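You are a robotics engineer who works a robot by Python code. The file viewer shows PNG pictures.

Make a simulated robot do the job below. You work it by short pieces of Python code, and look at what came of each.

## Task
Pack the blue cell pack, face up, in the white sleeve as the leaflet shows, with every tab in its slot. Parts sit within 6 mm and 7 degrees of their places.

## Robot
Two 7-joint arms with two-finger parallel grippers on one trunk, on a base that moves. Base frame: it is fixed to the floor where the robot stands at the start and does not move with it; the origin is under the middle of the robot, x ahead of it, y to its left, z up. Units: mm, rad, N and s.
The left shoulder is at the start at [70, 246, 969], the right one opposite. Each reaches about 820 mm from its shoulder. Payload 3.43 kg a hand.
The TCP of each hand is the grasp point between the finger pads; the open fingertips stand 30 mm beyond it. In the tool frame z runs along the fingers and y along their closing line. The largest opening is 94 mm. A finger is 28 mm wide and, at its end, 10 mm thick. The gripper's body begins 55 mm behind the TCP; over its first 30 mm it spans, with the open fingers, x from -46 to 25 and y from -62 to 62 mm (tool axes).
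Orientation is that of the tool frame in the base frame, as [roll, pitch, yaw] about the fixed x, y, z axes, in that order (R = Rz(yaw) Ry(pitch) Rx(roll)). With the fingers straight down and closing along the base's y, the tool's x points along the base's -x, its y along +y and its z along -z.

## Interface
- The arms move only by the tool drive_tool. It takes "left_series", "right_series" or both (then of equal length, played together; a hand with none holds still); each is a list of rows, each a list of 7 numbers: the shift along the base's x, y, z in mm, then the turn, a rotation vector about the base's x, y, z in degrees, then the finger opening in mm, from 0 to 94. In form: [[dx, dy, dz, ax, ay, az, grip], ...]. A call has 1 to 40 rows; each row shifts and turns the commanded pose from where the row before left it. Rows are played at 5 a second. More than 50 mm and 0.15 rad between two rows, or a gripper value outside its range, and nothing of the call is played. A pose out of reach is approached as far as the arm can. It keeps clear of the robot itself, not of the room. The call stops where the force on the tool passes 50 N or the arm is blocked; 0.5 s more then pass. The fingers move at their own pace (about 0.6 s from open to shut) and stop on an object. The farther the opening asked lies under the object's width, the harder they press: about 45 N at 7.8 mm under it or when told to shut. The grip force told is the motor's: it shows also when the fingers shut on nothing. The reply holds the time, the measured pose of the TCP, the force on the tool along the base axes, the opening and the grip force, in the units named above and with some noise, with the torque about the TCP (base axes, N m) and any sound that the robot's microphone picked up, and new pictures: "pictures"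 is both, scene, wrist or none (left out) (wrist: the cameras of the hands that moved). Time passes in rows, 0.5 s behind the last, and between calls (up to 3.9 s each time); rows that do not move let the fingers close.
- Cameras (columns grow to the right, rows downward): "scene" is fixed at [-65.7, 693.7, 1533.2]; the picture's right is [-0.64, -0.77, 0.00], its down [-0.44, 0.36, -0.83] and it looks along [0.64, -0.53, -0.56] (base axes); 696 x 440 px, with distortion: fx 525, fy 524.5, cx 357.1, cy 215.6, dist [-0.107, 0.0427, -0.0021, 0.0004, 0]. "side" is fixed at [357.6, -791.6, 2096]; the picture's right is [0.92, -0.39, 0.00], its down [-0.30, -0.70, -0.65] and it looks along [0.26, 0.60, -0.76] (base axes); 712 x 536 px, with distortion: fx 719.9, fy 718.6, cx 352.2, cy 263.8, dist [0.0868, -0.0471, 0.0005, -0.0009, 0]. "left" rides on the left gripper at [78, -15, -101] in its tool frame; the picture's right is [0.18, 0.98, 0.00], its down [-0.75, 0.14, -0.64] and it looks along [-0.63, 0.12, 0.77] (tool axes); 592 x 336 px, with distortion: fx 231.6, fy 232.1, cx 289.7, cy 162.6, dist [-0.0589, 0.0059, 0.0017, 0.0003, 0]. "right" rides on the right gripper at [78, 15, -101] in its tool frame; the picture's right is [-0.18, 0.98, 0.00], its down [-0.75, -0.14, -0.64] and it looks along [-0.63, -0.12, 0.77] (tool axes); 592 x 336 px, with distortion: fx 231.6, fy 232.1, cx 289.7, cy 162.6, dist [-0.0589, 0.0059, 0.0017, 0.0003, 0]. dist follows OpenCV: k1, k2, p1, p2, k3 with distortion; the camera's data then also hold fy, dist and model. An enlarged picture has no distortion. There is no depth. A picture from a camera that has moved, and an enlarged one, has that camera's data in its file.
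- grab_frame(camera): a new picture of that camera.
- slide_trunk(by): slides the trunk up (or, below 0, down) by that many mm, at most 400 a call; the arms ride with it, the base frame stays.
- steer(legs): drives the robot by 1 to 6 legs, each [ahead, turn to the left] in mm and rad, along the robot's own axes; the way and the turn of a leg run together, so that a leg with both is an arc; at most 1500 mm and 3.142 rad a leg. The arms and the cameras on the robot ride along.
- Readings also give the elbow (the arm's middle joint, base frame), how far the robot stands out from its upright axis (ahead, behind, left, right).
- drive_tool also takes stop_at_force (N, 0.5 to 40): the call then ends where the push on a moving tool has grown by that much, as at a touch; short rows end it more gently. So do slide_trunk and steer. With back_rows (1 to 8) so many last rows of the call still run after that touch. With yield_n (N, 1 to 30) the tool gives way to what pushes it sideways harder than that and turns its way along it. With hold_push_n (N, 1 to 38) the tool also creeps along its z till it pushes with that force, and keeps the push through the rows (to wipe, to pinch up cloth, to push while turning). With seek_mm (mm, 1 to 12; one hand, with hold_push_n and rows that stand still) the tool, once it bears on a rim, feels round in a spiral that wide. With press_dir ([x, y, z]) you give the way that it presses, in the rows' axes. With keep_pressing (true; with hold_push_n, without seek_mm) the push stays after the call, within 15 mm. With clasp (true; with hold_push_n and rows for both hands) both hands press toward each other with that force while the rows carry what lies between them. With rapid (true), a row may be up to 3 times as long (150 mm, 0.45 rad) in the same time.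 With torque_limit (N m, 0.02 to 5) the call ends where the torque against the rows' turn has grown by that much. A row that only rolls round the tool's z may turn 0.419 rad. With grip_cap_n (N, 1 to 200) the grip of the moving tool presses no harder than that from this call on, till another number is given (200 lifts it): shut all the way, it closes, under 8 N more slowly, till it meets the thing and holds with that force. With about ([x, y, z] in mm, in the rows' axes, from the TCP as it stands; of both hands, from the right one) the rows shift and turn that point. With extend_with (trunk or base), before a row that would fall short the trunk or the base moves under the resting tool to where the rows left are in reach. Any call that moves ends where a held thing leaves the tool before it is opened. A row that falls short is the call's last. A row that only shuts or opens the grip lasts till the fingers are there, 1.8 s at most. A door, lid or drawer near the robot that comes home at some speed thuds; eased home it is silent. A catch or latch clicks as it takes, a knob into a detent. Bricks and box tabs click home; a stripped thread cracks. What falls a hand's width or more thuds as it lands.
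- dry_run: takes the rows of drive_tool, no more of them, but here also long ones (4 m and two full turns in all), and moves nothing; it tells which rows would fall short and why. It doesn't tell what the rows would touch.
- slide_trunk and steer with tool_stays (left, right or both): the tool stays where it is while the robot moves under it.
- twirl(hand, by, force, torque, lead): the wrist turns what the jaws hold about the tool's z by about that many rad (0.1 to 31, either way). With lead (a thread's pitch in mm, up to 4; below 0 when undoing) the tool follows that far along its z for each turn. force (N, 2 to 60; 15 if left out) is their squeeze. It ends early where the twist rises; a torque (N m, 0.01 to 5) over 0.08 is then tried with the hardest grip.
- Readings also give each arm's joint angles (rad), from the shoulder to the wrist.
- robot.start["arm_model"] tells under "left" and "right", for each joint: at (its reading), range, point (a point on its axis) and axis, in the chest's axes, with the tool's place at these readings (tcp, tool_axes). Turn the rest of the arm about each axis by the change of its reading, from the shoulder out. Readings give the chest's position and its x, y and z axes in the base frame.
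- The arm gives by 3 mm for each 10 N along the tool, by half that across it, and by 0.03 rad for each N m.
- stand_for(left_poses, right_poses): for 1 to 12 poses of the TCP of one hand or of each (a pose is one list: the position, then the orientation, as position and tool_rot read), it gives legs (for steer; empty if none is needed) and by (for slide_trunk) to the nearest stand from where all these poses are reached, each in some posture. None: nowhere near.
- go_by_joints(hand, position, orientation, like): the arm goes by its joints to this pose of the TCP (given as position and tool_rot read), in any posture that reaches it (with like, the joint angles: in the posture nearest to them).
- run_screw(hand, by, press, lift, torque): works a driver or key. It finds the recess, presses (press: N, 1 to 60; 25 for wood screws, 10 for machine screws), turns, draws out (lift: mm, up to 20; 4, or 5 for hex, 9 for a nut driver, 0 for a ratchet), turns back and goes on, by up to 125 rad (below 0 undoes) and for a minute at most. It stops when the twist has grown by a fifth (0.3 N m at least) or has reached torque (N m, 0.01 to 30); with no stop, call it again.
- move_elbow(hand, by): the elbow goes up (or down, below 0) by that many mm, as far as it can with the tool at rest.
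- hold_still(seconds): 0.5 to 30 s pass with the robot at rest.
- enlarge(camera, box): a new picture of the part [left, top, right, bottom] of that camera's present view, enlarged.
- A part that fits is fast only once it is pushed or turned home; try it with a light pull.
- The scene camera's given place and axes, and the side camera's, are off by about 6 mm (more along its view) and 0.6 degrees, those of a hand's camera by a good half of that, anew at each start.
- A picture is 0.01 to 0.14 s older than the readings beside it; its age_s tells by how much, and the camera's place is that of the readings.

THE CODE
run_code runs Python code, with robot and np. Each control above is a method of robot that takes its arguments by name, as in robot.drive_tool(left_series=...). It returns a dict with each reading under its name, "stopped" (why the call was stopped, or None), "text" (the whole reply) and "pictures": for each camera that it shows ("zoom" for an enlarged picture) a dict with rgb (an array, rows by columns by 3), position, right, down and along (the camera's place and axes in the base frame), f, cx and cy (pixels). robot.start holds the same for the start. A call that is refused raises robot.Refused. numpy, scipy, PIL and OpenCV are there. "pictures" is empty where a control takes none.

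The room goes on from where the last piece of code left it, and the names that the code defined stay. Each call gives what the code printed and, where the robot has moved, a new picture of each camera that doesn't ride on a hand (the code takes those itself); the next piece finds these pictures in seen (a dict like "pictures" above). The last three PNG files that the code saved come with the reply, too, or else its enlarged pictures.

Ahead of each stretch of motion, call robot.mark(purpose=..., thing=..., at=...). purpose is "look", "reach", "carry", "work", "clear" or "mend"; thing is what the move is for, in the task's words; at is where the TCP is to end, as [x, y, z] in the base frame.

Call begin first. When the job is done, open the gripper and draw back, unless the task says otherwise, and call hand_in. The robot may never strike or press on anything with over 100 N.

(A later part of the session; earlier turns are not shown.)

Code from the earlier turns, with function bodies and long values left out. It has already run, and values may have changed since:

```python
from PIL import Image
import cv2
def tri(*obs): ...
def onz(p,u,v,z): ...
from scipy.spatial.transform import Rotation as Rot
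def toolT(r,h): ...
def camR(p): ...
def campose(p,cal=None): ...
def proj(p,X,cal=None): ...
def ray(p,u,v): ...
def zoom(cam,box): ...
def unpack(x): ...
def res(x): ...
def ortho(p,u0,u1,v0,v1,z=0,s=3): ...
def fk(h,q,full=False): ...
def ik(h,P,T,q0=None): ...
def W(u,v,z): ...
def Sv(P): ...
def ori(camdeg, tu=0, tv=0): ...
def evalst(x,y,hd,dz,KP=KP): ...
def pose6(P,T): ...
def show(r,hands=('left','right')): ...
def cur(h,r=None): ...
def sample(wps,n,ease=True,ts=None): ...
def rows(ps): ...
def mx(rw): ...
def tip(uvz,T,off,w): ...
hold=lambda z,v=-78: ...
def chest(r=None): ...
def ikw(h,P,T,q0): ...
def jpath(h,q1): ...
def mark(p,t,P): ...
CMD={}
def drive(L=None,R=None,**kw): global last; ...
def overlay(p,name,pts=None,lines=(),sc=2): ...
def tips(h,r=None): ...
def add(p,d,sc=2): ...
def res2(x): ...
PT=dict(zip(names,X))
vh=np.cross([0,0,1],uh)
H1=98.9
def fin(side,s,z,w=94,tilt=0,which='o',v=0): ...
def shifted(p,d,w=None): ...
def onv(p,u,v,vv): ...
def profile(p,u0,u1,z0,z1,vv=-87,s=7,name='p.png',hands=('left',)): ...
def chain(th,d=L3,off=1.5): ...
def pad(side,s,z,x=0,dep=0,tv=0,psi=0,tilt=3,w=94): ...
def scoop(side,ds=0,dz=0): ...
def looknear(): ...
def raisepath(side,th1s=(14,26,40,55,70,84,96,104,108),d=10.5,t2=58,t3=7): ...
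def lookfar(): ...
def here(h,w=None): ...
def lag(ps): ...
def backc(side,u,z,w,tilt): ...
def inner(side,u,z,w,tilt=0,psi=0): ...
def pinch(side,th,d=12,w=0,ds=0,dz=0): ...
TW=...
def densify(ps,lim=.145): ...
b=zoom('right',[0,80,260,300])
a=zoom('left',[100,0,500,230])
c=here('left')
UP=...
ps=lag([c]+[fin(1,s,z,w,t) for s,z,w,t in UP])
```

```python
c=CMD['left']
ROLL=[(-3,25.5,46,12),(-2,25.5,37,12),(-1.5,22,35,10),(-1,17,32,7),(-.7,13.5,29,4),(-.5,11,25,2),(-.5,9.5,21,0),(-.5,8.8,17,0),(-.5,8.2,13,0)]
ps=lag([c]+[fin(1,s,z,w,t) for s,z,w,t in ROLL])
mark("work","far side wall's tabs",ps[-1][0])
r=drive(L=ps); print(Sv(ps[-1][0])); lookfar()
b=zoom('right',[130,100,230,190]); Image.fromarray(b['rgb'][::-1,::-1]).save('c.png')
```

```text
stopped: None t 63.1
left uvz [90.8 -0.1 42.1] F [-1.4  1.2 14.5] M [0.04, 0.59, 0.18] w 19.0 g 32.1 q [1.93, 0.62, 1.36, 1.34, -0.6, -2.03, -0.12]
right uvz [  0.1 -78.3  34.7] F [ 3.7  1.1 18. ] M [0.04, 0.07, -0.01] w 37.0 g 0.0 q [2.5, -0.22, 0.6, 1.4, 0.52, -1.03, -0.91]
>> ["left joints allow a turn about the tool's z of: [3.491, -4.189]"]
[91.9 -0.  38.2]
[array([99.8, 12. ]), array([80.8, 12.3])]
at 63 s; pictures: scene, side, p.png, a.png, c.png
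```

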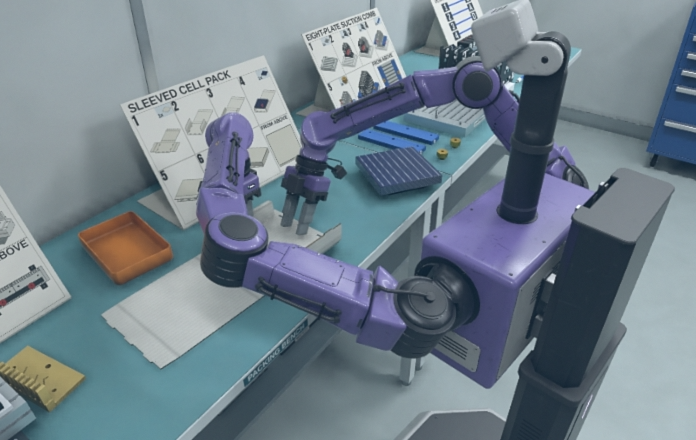

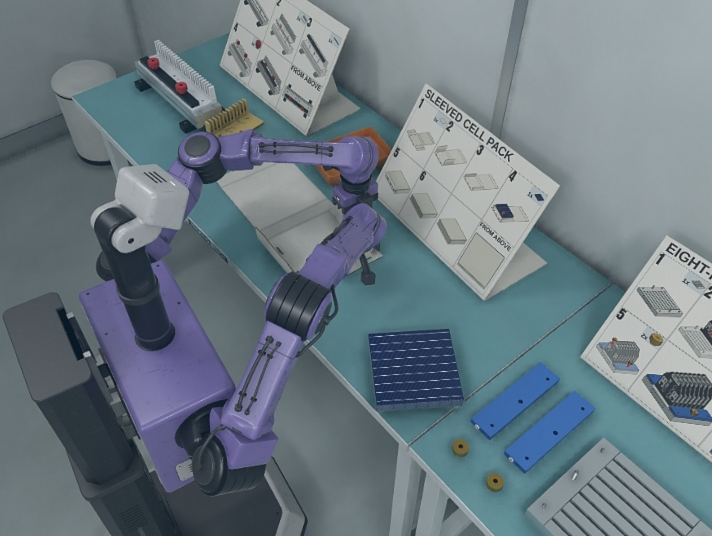

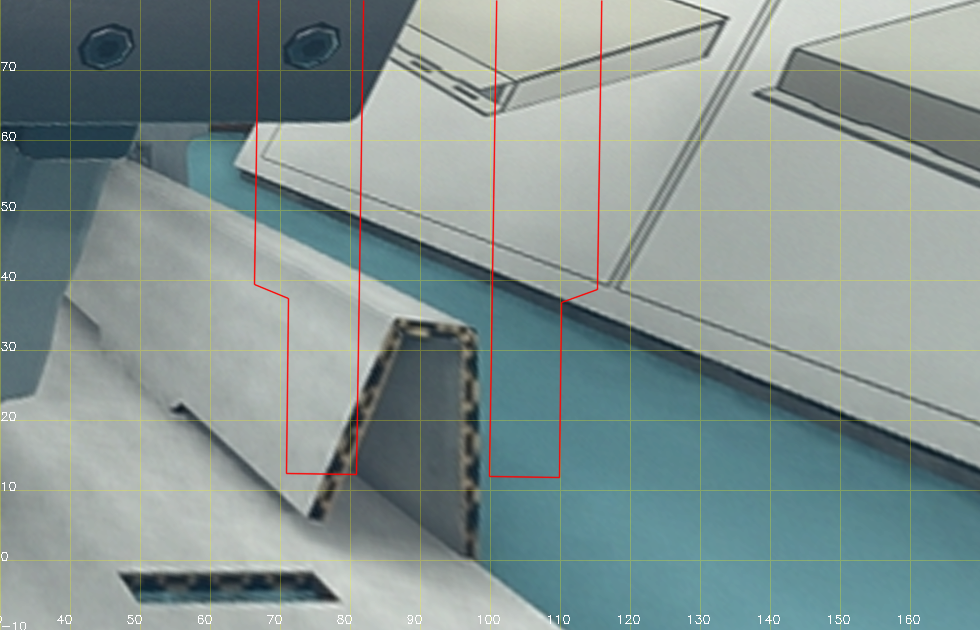

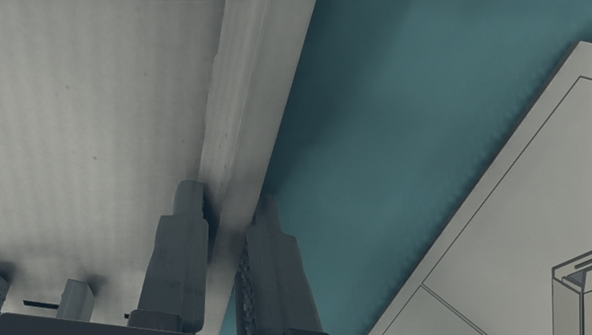

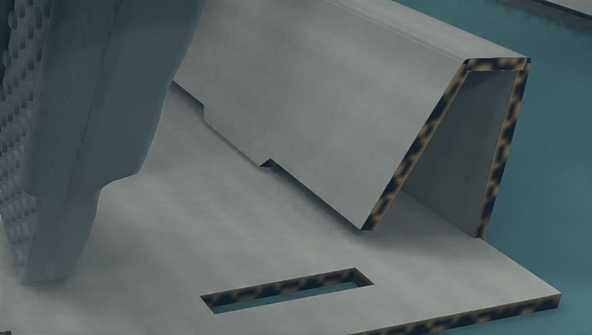

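```python
c=CMD['left']
ps=[c]+[shifted(c,(0,0,d)) for d in(2,4,5.5)]
mark("work","far side wall's tabs",ps[-1][0])
r=drive(L=ps); print(Sv(ps[-1][0])); lookfar()
b=zoom('right',[130,100,230,190]); Image.fromarray(b['rgb'][::-1,::-1]).save('c.png')
```

```text
stopped: None t 64.0
left uvz [91.2 -0.  42.1] F [-1.9  0.7  6.4] M [0.05, 0.52, 0.07] w 18.3 g 26.4 q [1.93, 0.62, 1.36, 1.34, -0.6, -2.03, -0.12]
right uvz [  0.2 -78.3  34.6] F [ 1.1  0.8 21.3] M [0.07, 0.12, 0.02] w 37.0 g 0.1 q [2.51, -0.22, 0.6, 1.4, 0.52, -1.03, -0.91]
>> ["left joints allow a turn about the tool's z of: [3.491, -4.189]"]
[91.9 -0.  43.7]
[array([99.9, 12. ]), array([81.6, 12.3])]
at 64 s; pictures: scene, side, p.png, a.png, c.png
```

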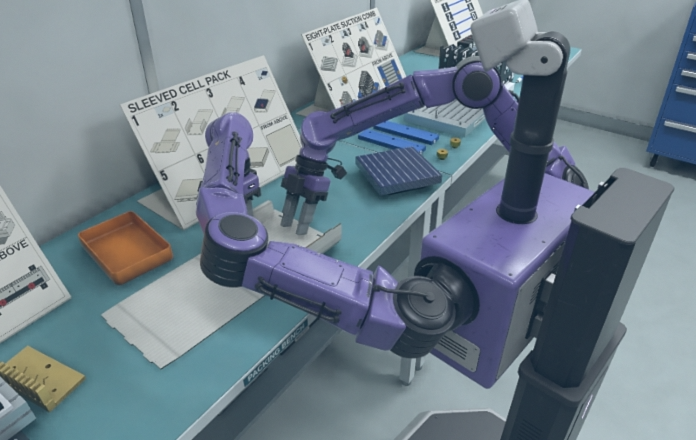

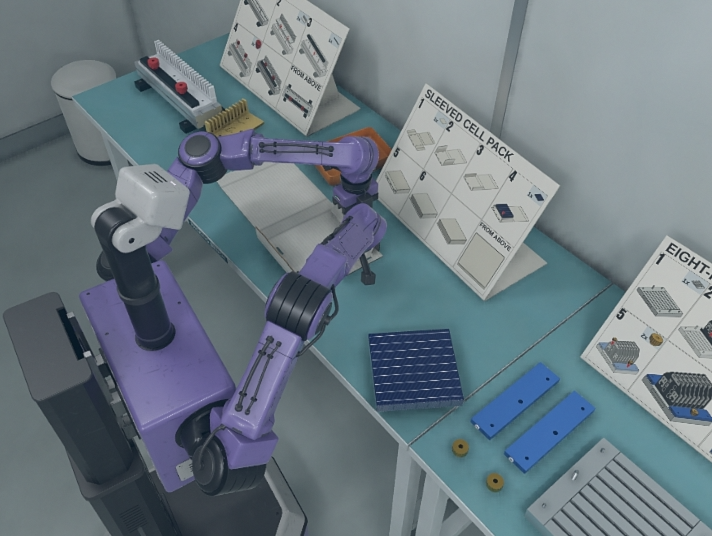

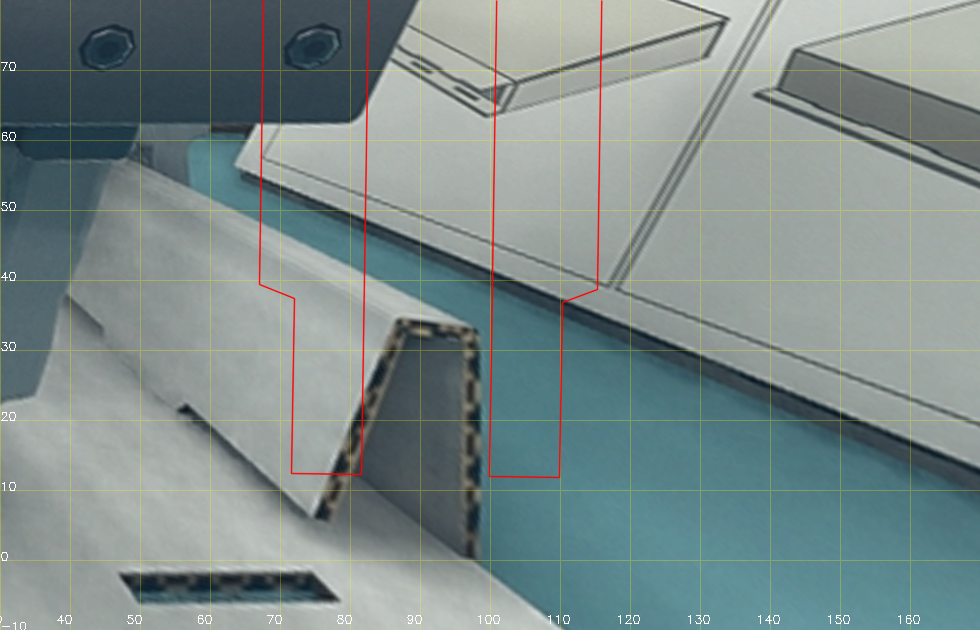

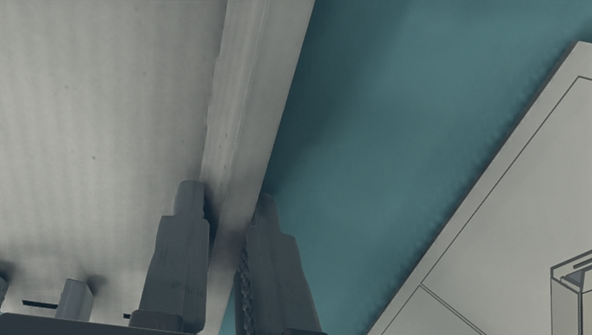

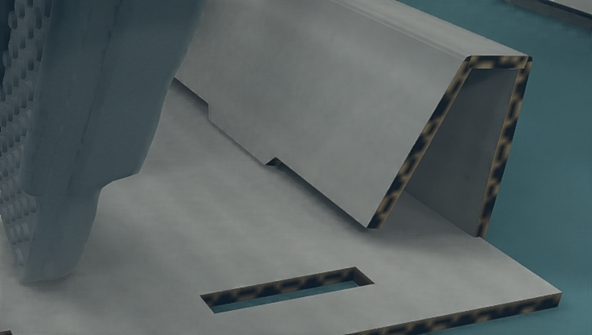

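```python
def lean(p,side,deg,u=98.2,z=-1.2,w=None):
    R=Rot.from_rotvec(vh*np.radians(side*deg)).as_matrix(); C=W(side*u,0,z)
    return (C+R@(p[0]-C),R@p[1],p[2] if w is None else w)
def lookfar2():
    lookfar(); b=zoom('right',[130,100,230,190]); Image.fromarray(b['rgb'][::-1,::-1]).save('c.png')
c0=CMD['left']
ps=[c0]+[lean(c0,1,d) for d in(2,4,5.5)]
mark("work","far side wall's tabs",ps[-1][0])
r=drive(L=ps); print(Sv(ps[-1][0])); lookfar2()
```

```text
stopped: None t 65.5
left uvz [97.1 -0.1 43.4] F [2.2 1.4 4.2] M [-0.0, 0.04, 0.06] w 14.2 g 6.4 q [1.93, 0.55, 1.33, 1.21, -0.48, -2.12, -0.14]
right uvz [  0.2 -78.2  34.6] F [-0.1  0.7 20.5] M [0.04, 0.11, 0.03] w 37.0 g 0.1 q [2.51, -0.22, 0.6, 1.4, 0.52, -1.03, -0.9]
>> ["left joints allow a turn about the tool's z of: [3.316, -4.014]"]
[96.2 -0.  44.1]
[array([101.2,  12.8]), array([87. , 14.2])]
at 66 s; pictures: scene, side, p.png, a.png, c.png
```

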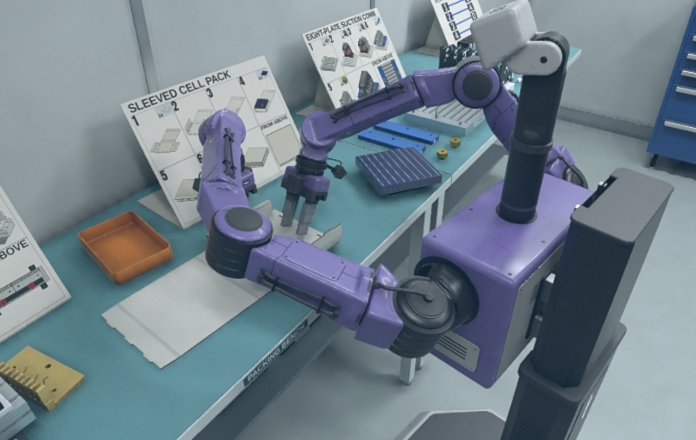

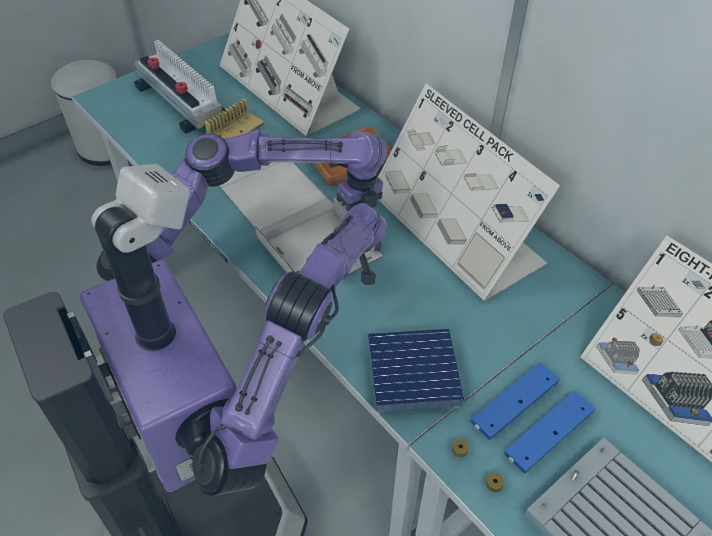

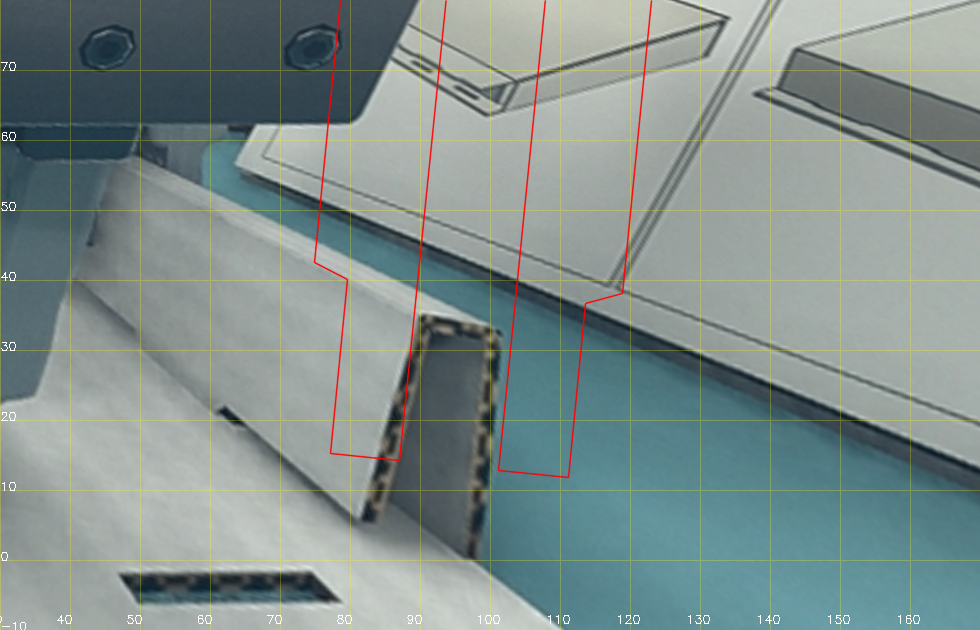

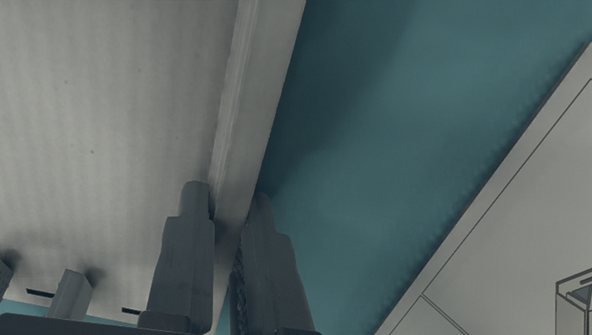

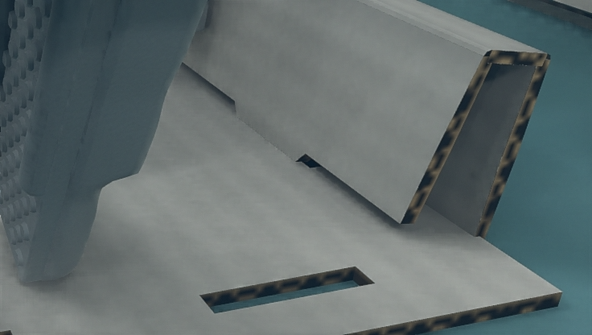

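```python
c=CMD['left']
ps=[c,lean(c0,1,5.5,w=10)]+[lean(c0,1,d,w=10) for d in(4,1.5,-1.5,-4,-6)]
mark("work","far side wall's tabs",ps[-1][0])
r=drive(L=ps); print(Sv(ps[-1][0])); lookfar2()
```

```text
stopped: None t 67.3
left uvz [88.5  0.2 42.6] F [4.5 0.8 4.4] M [0.08, 0.04, 0.14] w 12.5 g 15.9 q [1.93, 0.69, 1.39, 1.48, -0.75, -1.93, -0.11]
right uvz [  0.2 -78.3  34.6] F [-1.   1.6 20.2] M [0.02, 0.12, 0.03] w 37.0 g 0.1 q [2.51, -0.22, 0.6, 1.4, 0.52, -1.03, -0.9]
>> ["left joints allow a turn about the tool's z of: [3.491, -4.189]"]
[87.2 -0.  42.8]
[array([97.7, 13.4]), array([85.3, 12.2])]
at 67 s; pictures: scene, side, p.png, a.png, c.png
```

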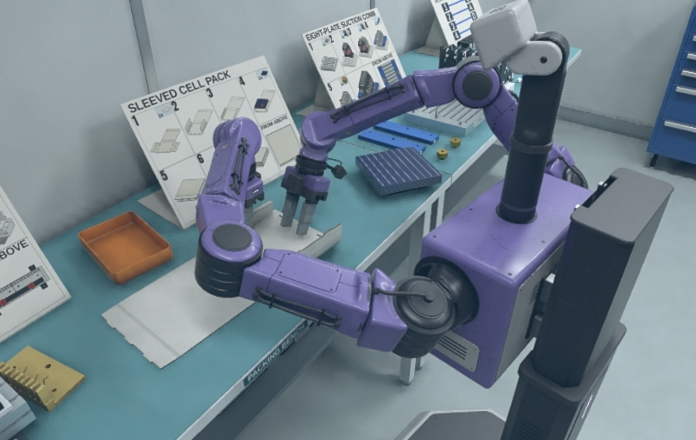

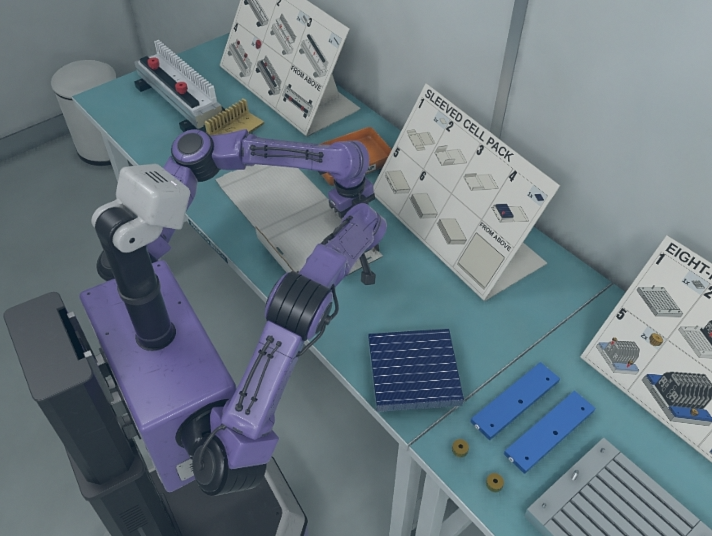

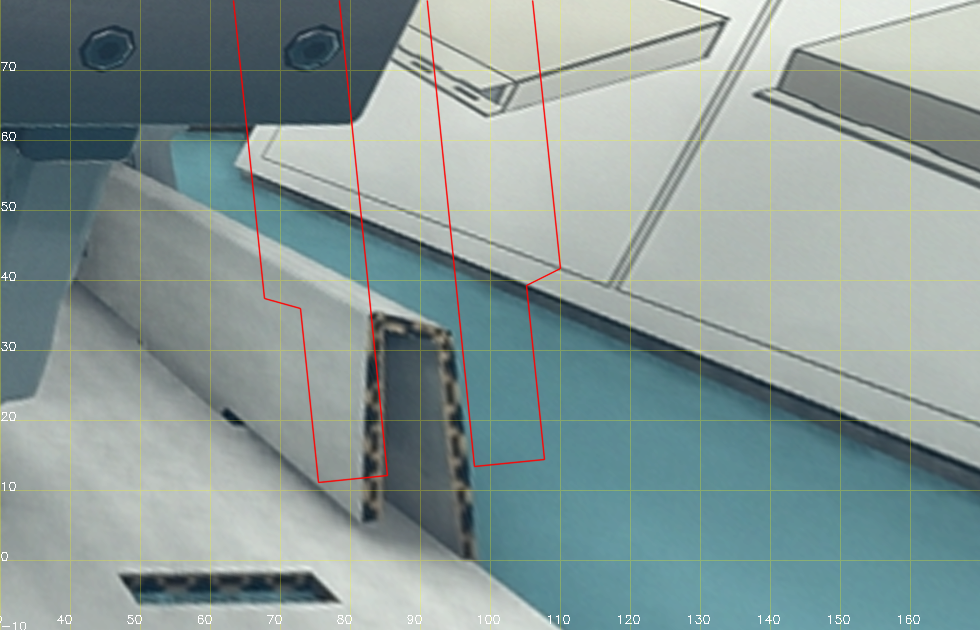

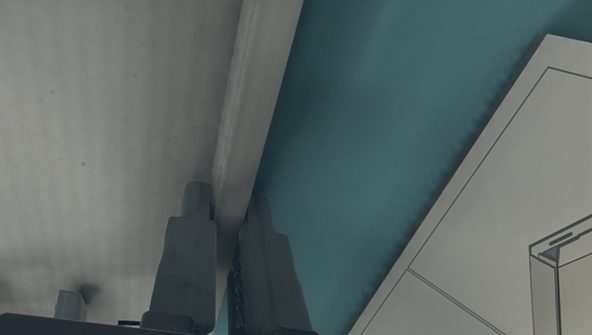

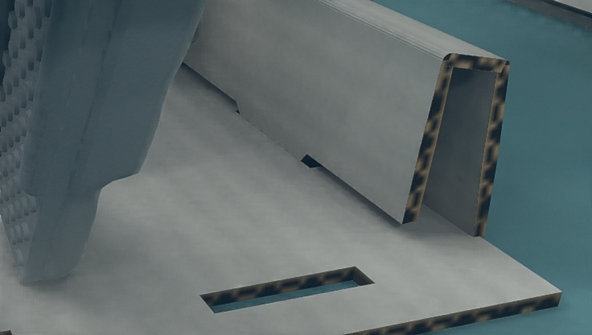

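```python
def zat(cam,X,half):
    p=zoom(cam,[0,0,592,336]) if False else robot.grab_frame(camera=cam)['pictures'][cam]; p['cam']=cam
    u,v=proj(p,X); x=(u-p['cx'])/p['f'];y=(v-p['cy'])/p['f'];r2=x*x+y*y;k=1+p['dist'][0]*r2+p['dist'][1]*r2*r2
    u,v=p['cx']+p['f']*x*k,p['cy']+p['f']*y*k; H,Wd=p['rgb'].shape[:2]; hv=half*H/Wd
    return zoom(cam,[max(0,u-half),max(0,v-hv),min(Wd,u+half),min(H,v+hv)])
def sv(p,name,flip=False,g=1.5,sc=2):
    im=np.clip(p['rgb'].astype(float)*g,0,255).astype(np.uint8)
    if flip: im=im[::-1,::-1]
    Image.fromarray(cv2.resize(im,None,fx=sc,fy=sc,interpolation=cv2.INTER_CUBIC)).save(name)
sv(zat('right',W(87,-48,2),18),'a.png',True)
sv(zat('left',W(87,45,2),45),'b.png')
sv(zat('scene',W(87,60,12),25),'c.png',g=1.1,sc=1.5)
```

```text
at 67 s; pictures: a.png, b.png, c.png
```

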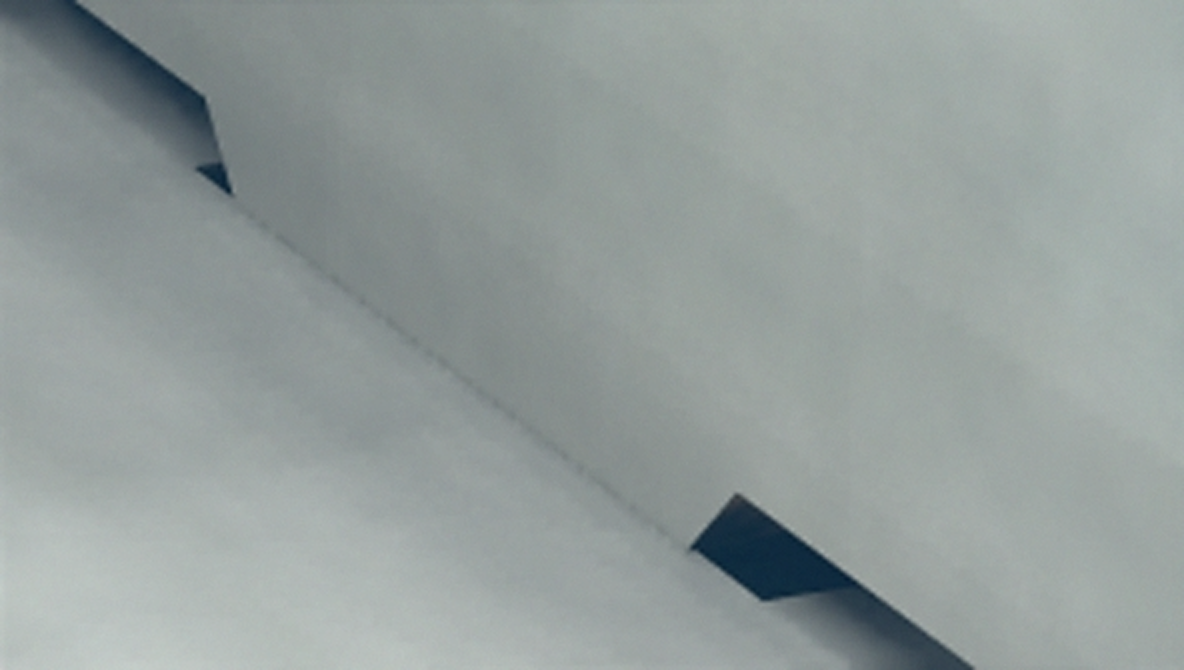

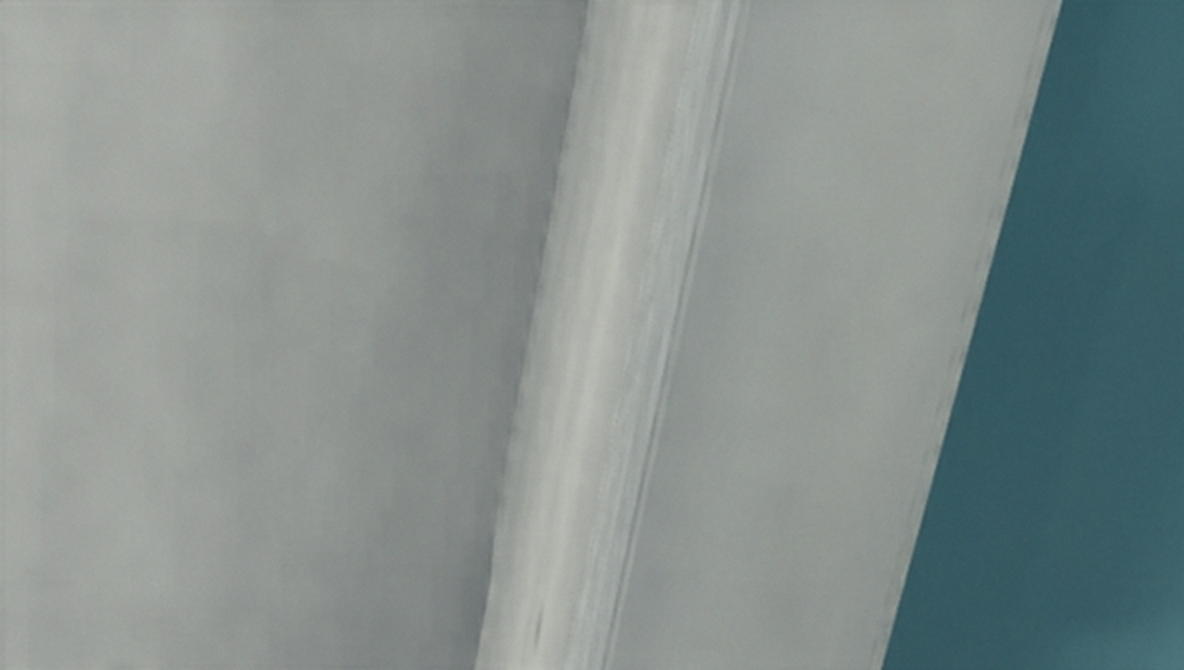

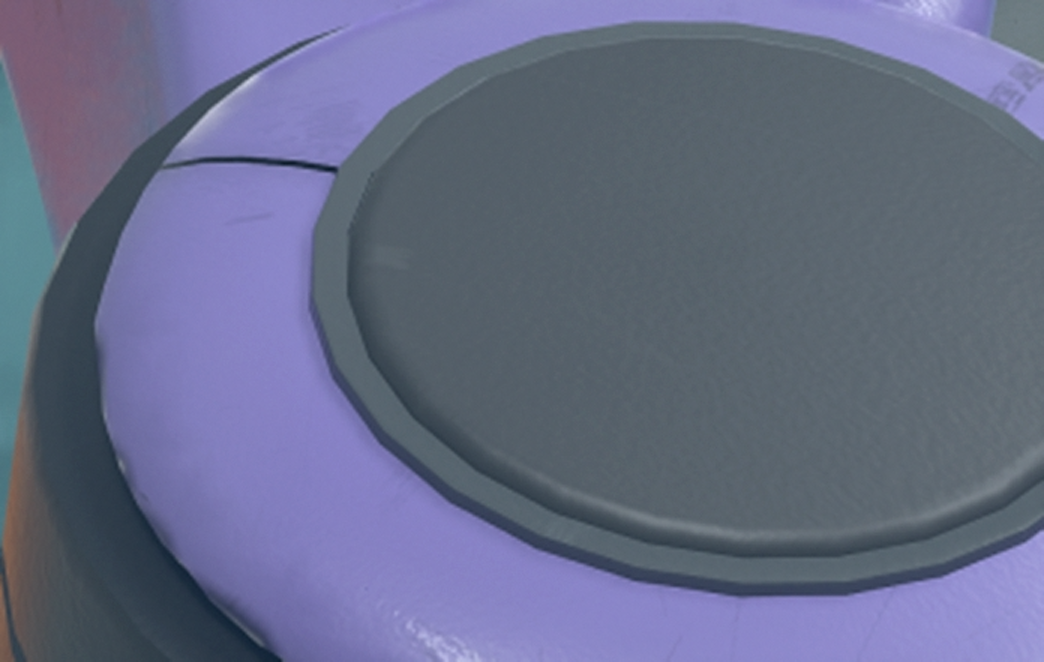

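```python
c=CMD['left']
ps=[c,shifted(c,(1.5,0,0),6),shifted(c,(3,0,0),6),shifted(c,(4,0,0),6)]
mark("work","far side wall's tabs",ps[-1][0])
r=drive(L=ps); print(Sv(ps[-1][0])); lookfar2(); sv(zat('right',W(87,-48,2),25),'a.png',True,sc=1)
```

```text
stopped: None t 68.2
left uvz [91.3  0.3 43. ] F [ 0.7 -0.4  4.8] M [0.16, 0.01, 0.06] w 11.4 g 28.3 q [1.93, 0.68, 1.39, 1.46, -0.75, -1.92, -0.12]
right uvz [  0.2 -78.3  34.6] F [ 1.1  1.1 20.3] M [0.07, 0.07, -0.01] w 37.0 g 0.0 q [2.51, -0.22, 0.6, 1.4, 0.52, -1.03, -0.9]
>> ["left joints allow a turn about the tool's z of: [3.491, -4.189]"]
[91.2 -0.  42.8]
[array([99.9, 13.7]), array([88.6, 12.6])]
at 68 s; pictures: scene, side, p.png, c.png, a.png
```

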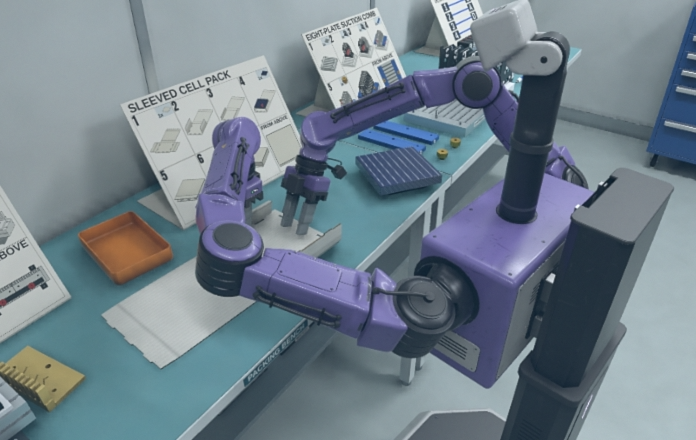

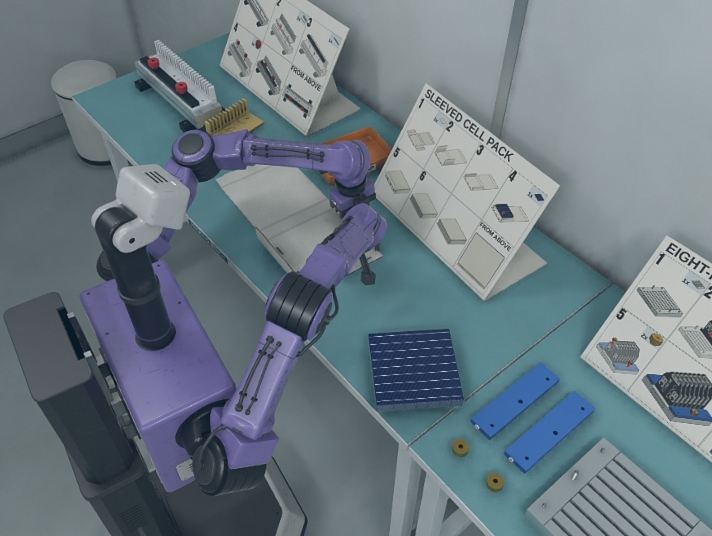

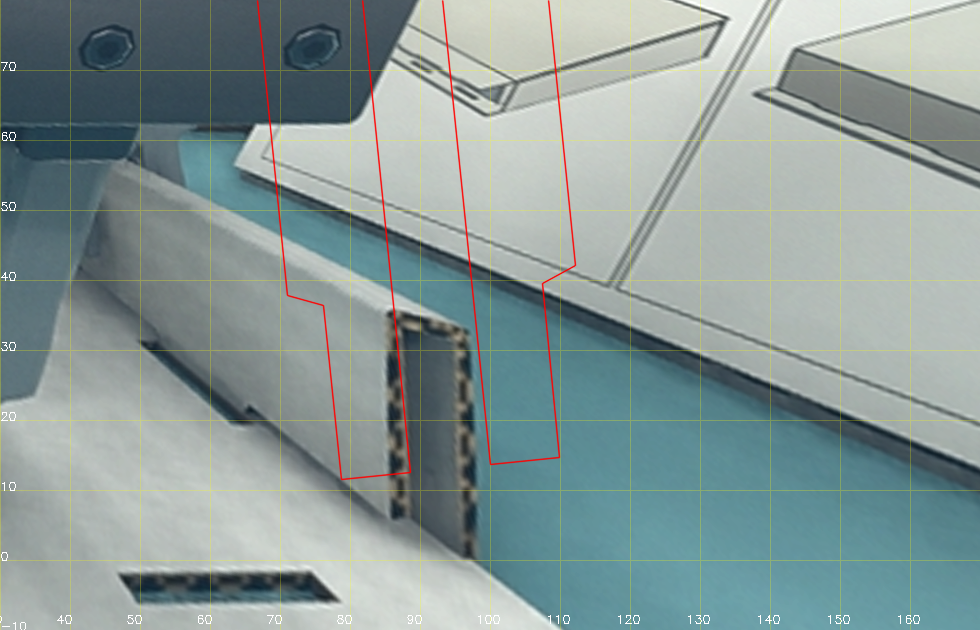

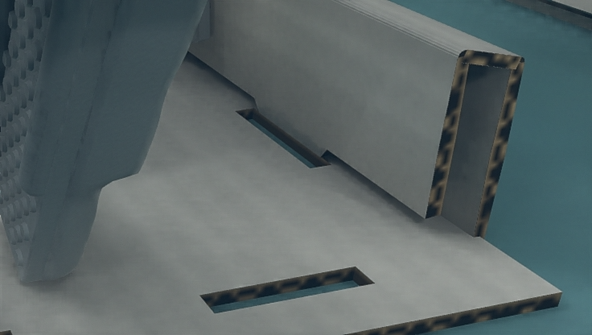

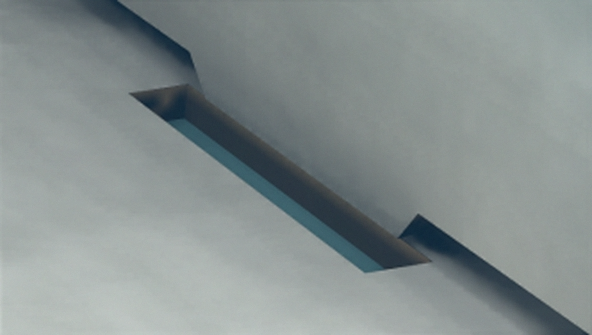

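```python
c=CMD['left']
ps=[c]+[shifted(lean(c,1,a),(du,0,dz)) for a,du,dz in((-.7,-.6,-1.2),(-1.4,-1.2,-2.4),(-2,-1.8,-3.2),(-2.5,-2.4,-3.6),(-3,-3,-4),(-3,-3.5,-4),(-3,-4,-4))]
mark("work","far side wall's tabs",ps[-1][0])
r=drive(L=ps); print(Sv(ps[-1][0])); lookfar2(); sv(zat('right',W(87,-48,2),25),'a.png',True,sc=1)
```

```text
stopped: None t 69.7
left uvz [85.8 -0.5 42.3] F [ 5.6 -0.7 11.5] M [0.11, -0.24, 0.23] w 11.4 g 28.9 q [1.94, 0.72, 1.39, 1.55, -0.83, -1.87, -0.1]
right uvz [  0.1 -78.3  34.6] F [-0.5  1.7 20.5] M [0.07, 0.14, 0.02] w 37.0 g 0.0 q [2.51, -0.22, 0.6, 1.4, 0.52, -1.03, -0.91]
>> ["left joints allow a turn about the tool's z of: [3.491, -4.189]"]
[84.9 -0.  38.4]
[array([96.2, 13.6]), array([85. , 11.8])]
at 70 s; pictures: scene, side, p.png, c.png, a.png
```

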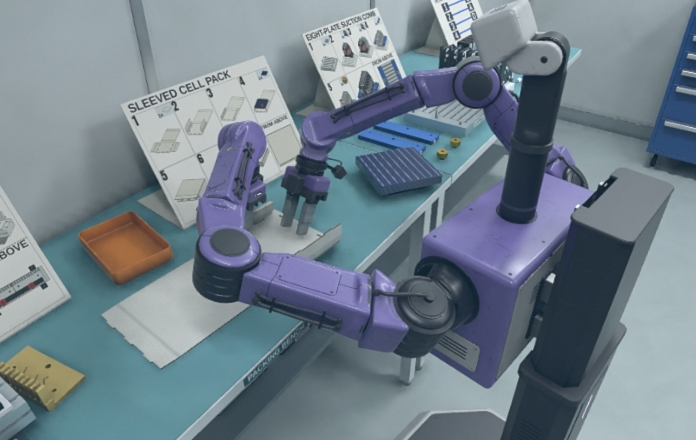

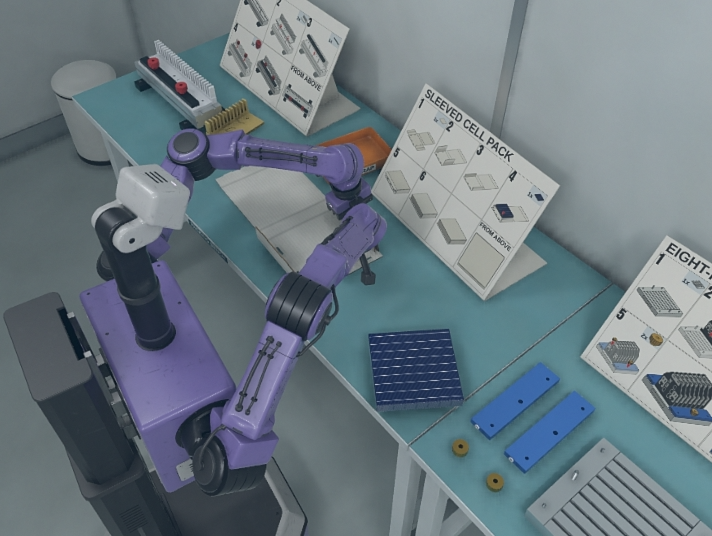

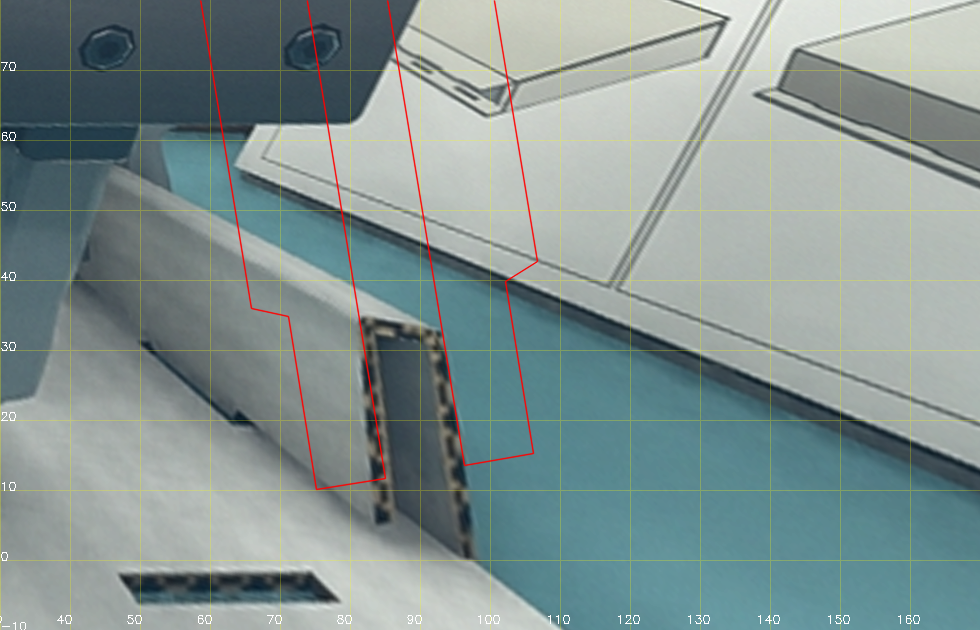

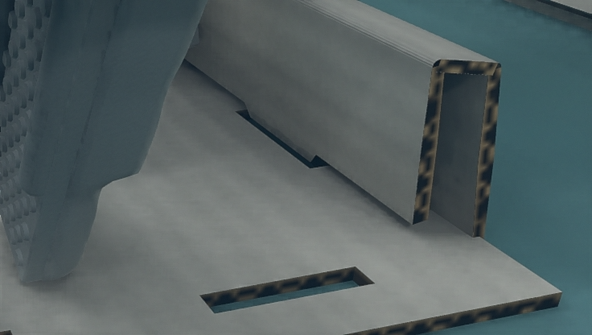

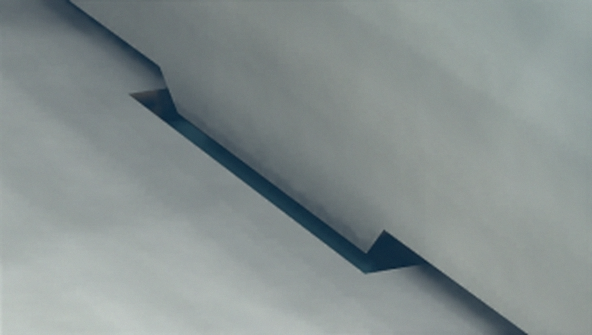

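```python
c=CMD['left']
ps=[c]+[shifted(lean(c,1,a),(du,0,dz)) for a,du,dz in((-1,-.5,-.5),(-2,-1,-1),(-3.5,-1.2,-1.5),(-5,-1.3,-2),(-6,-1.3,-2))]
mark("work","far side wall's tabs",ps[-1][0])
r=drive(L=ps); print(Sv(ps[-1][0])); lookfar2(); sv(zat('right',W(87,-48,2),25),'a.png',True,sc=1)
```

```text
stopped: None t 71.1
left uvz [82.2 -1.5 41.1] F [ 9.4 -1.7 16. ] M [0.07, -0.52, 0.26] w 11.5 g 29.2 q [1.94, 0.78, 1.39, 1.68, -0.98, -1.77, -0.07]
right uvz [  0.1 -78.3  34.6] F [-0.2  0.9 20.3] M [0.07, 0.08, 0.02] w 37.0 g 0.0 q [2.51, -0.22, 0.6, 1.4, 0.52, -1.03, -0.91]
>> ["left joints allow a turn about the tool's z of: [3.142, -4.363]", 'heard: click, click']
[79.6 -0.  34.8]
[array([95.9, 13.9]), array([84.9, 10.7])]
at 71 s; pictures: scene, side, p.png, c.png, a.png
```

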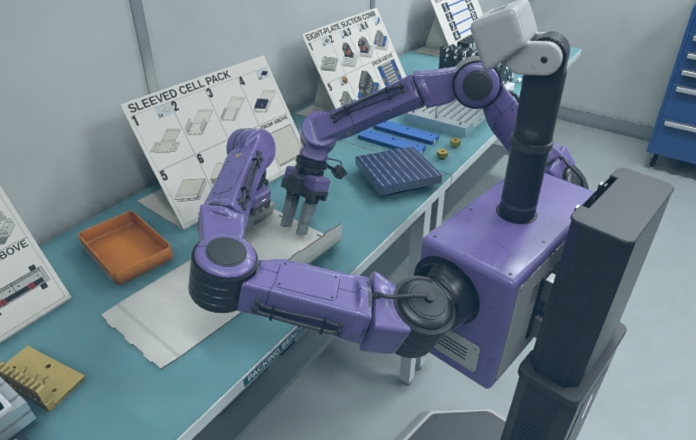

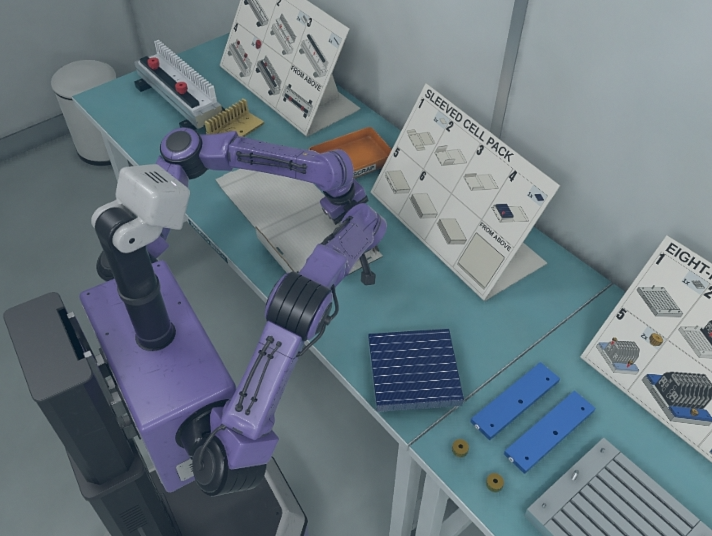

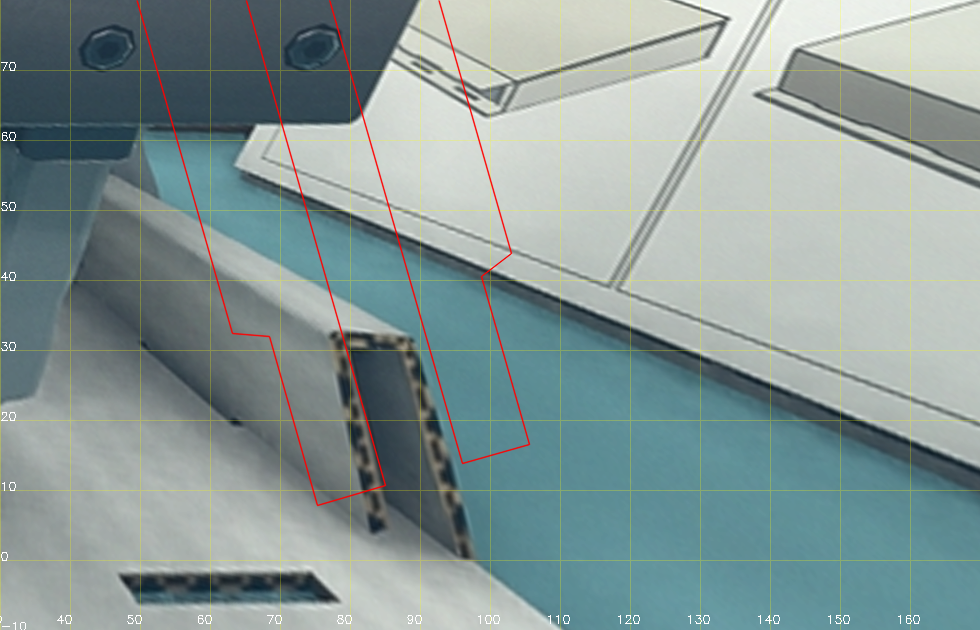

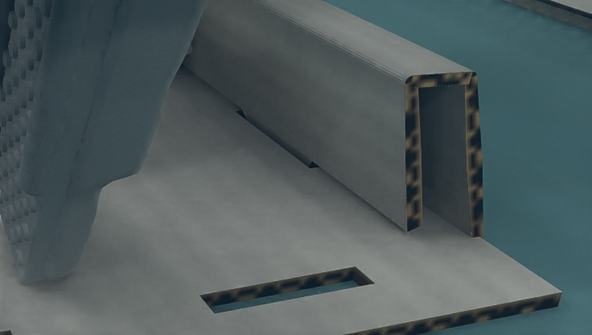

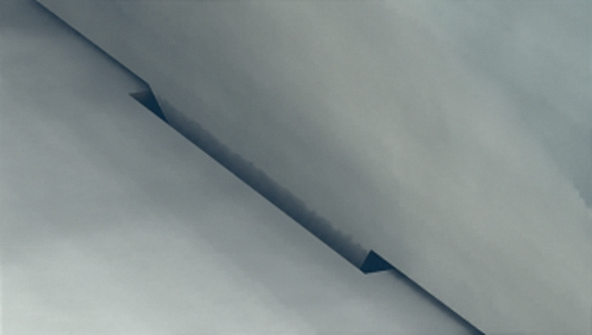

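```python
c=CMD['left']
def mid(side,u,z,w,tilt=0): return tip((side*u,0,z),ori(90,side*tilt),(0,0,30),w)
ps=[c,shifted(c,(1,0,2),18),mid(1,91,13,28,-11),mid(1,93,21,36,-6),mid(1,93,32,40,-2),mid(1,93,44,40,0)]
mark("clear","far side wall of the white sleeve",ps[-1][0])
r=drive(L=ps); print(Sv(ps[-1][0])); lookfar2(); sv(zat('right',W(87,-48,2),25),'a.png',True,sc=1)
```

```text
stopped: None t 72.6
left uvz [93.5  1.1 73. ] F [ 0.5 -0.3 -0.7] M [-0.01, 0.02, -0.01] w 40.4 g 0.1 q [1.98, 0.6, 1.36, 1.3, -0.54, -2.09, -0.11]
right uvz [  0.1 -78.3  34.6] F [-0.6  0.1 19.6] M [0.04, 0.14, -0.02] w 37.0 g 0.1 q [2.51, -0.22, 0.6, 1.4, 0.53, -1.04, -0.9]
>> ["left joints allow a turn about the tool's z of: [3.491, -4.014]"]
[93.  0. 74.]
[array([113.6,  43. ]), array([73.2, 43. ])]
at 73 s; pictures: scene, side, p.png, c.png, a.png
```

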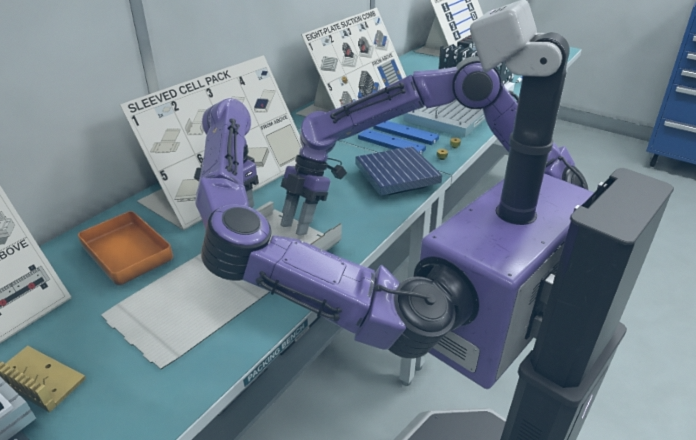

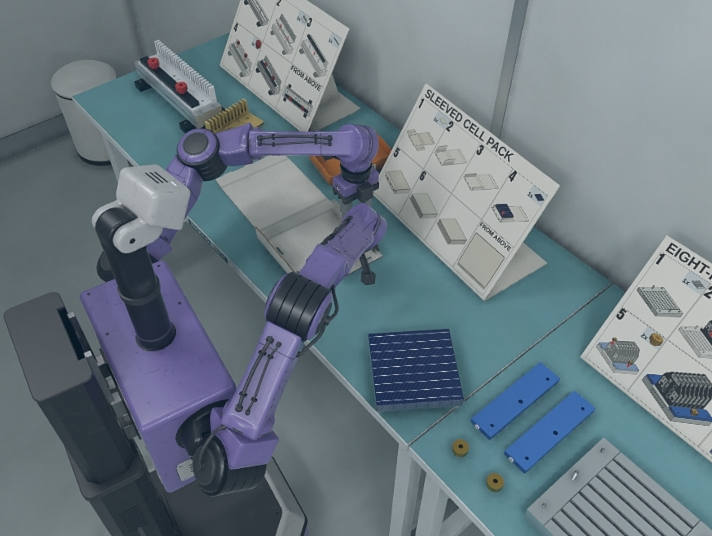

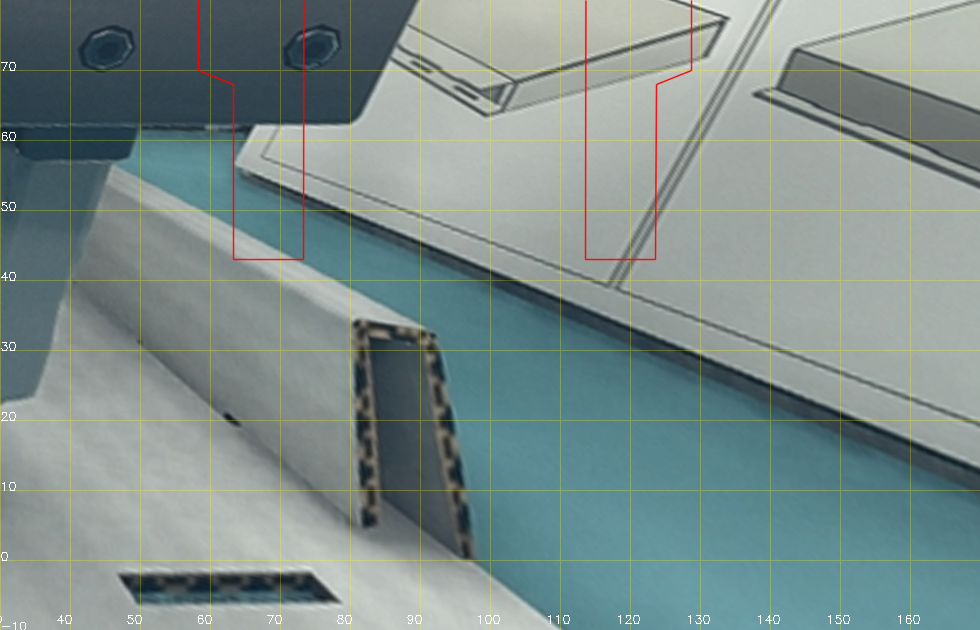

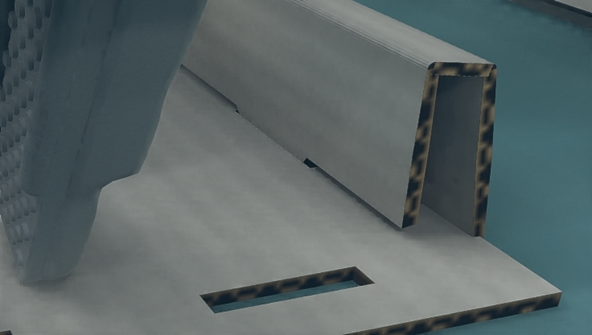

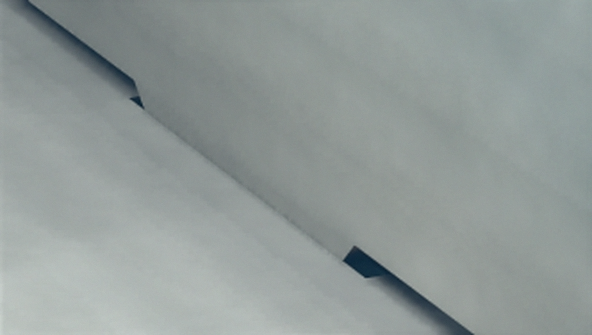

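```python
c=here('left')
ps=[c]+[inner(1,u,z,40) for u,z in((80,42),(88,39),(91,35),(91.5,31.5),(93,29),(95.5,28.5),(98,28.5),(99.5,28.5))]
mark("work","far side wall's tabs",ps[-1][0])
r=drive(L=ps); print(Sv(ps[-1][0])); lookfar2(); sv(zat('right',W(87,-48,2),25),'a.png',True,sc=1)
```

```text
stopped: None t 74.5
left uvz [116.9  -2.1  65.7] F [-3.1  1.2 15.7] M [0.05, 0.52, -0.04] w 40.7 g 1.8 q [1.95, 0.52, 1.35, 1.14, -0.54, -2.09, -0.19]
right uvz [  0.2 -78.9  34.2] F [ 5.1  1.9 20. ] M [0.11, 0.08, 0.06] w 37.0 g 0.0 q [2.51, -0.22, 0.6, 1.4, 0.52, -1.03, -0.91]
>> ["left joints allow a turn about the tool's z of: [3.316, -4.014]"]
[119.5  -0.   58.5]
[array([137. ,  35.5]), array([96.3, 35.9])]
at 74 s; pictures: scene, side, p.png, c.png, a.png
```

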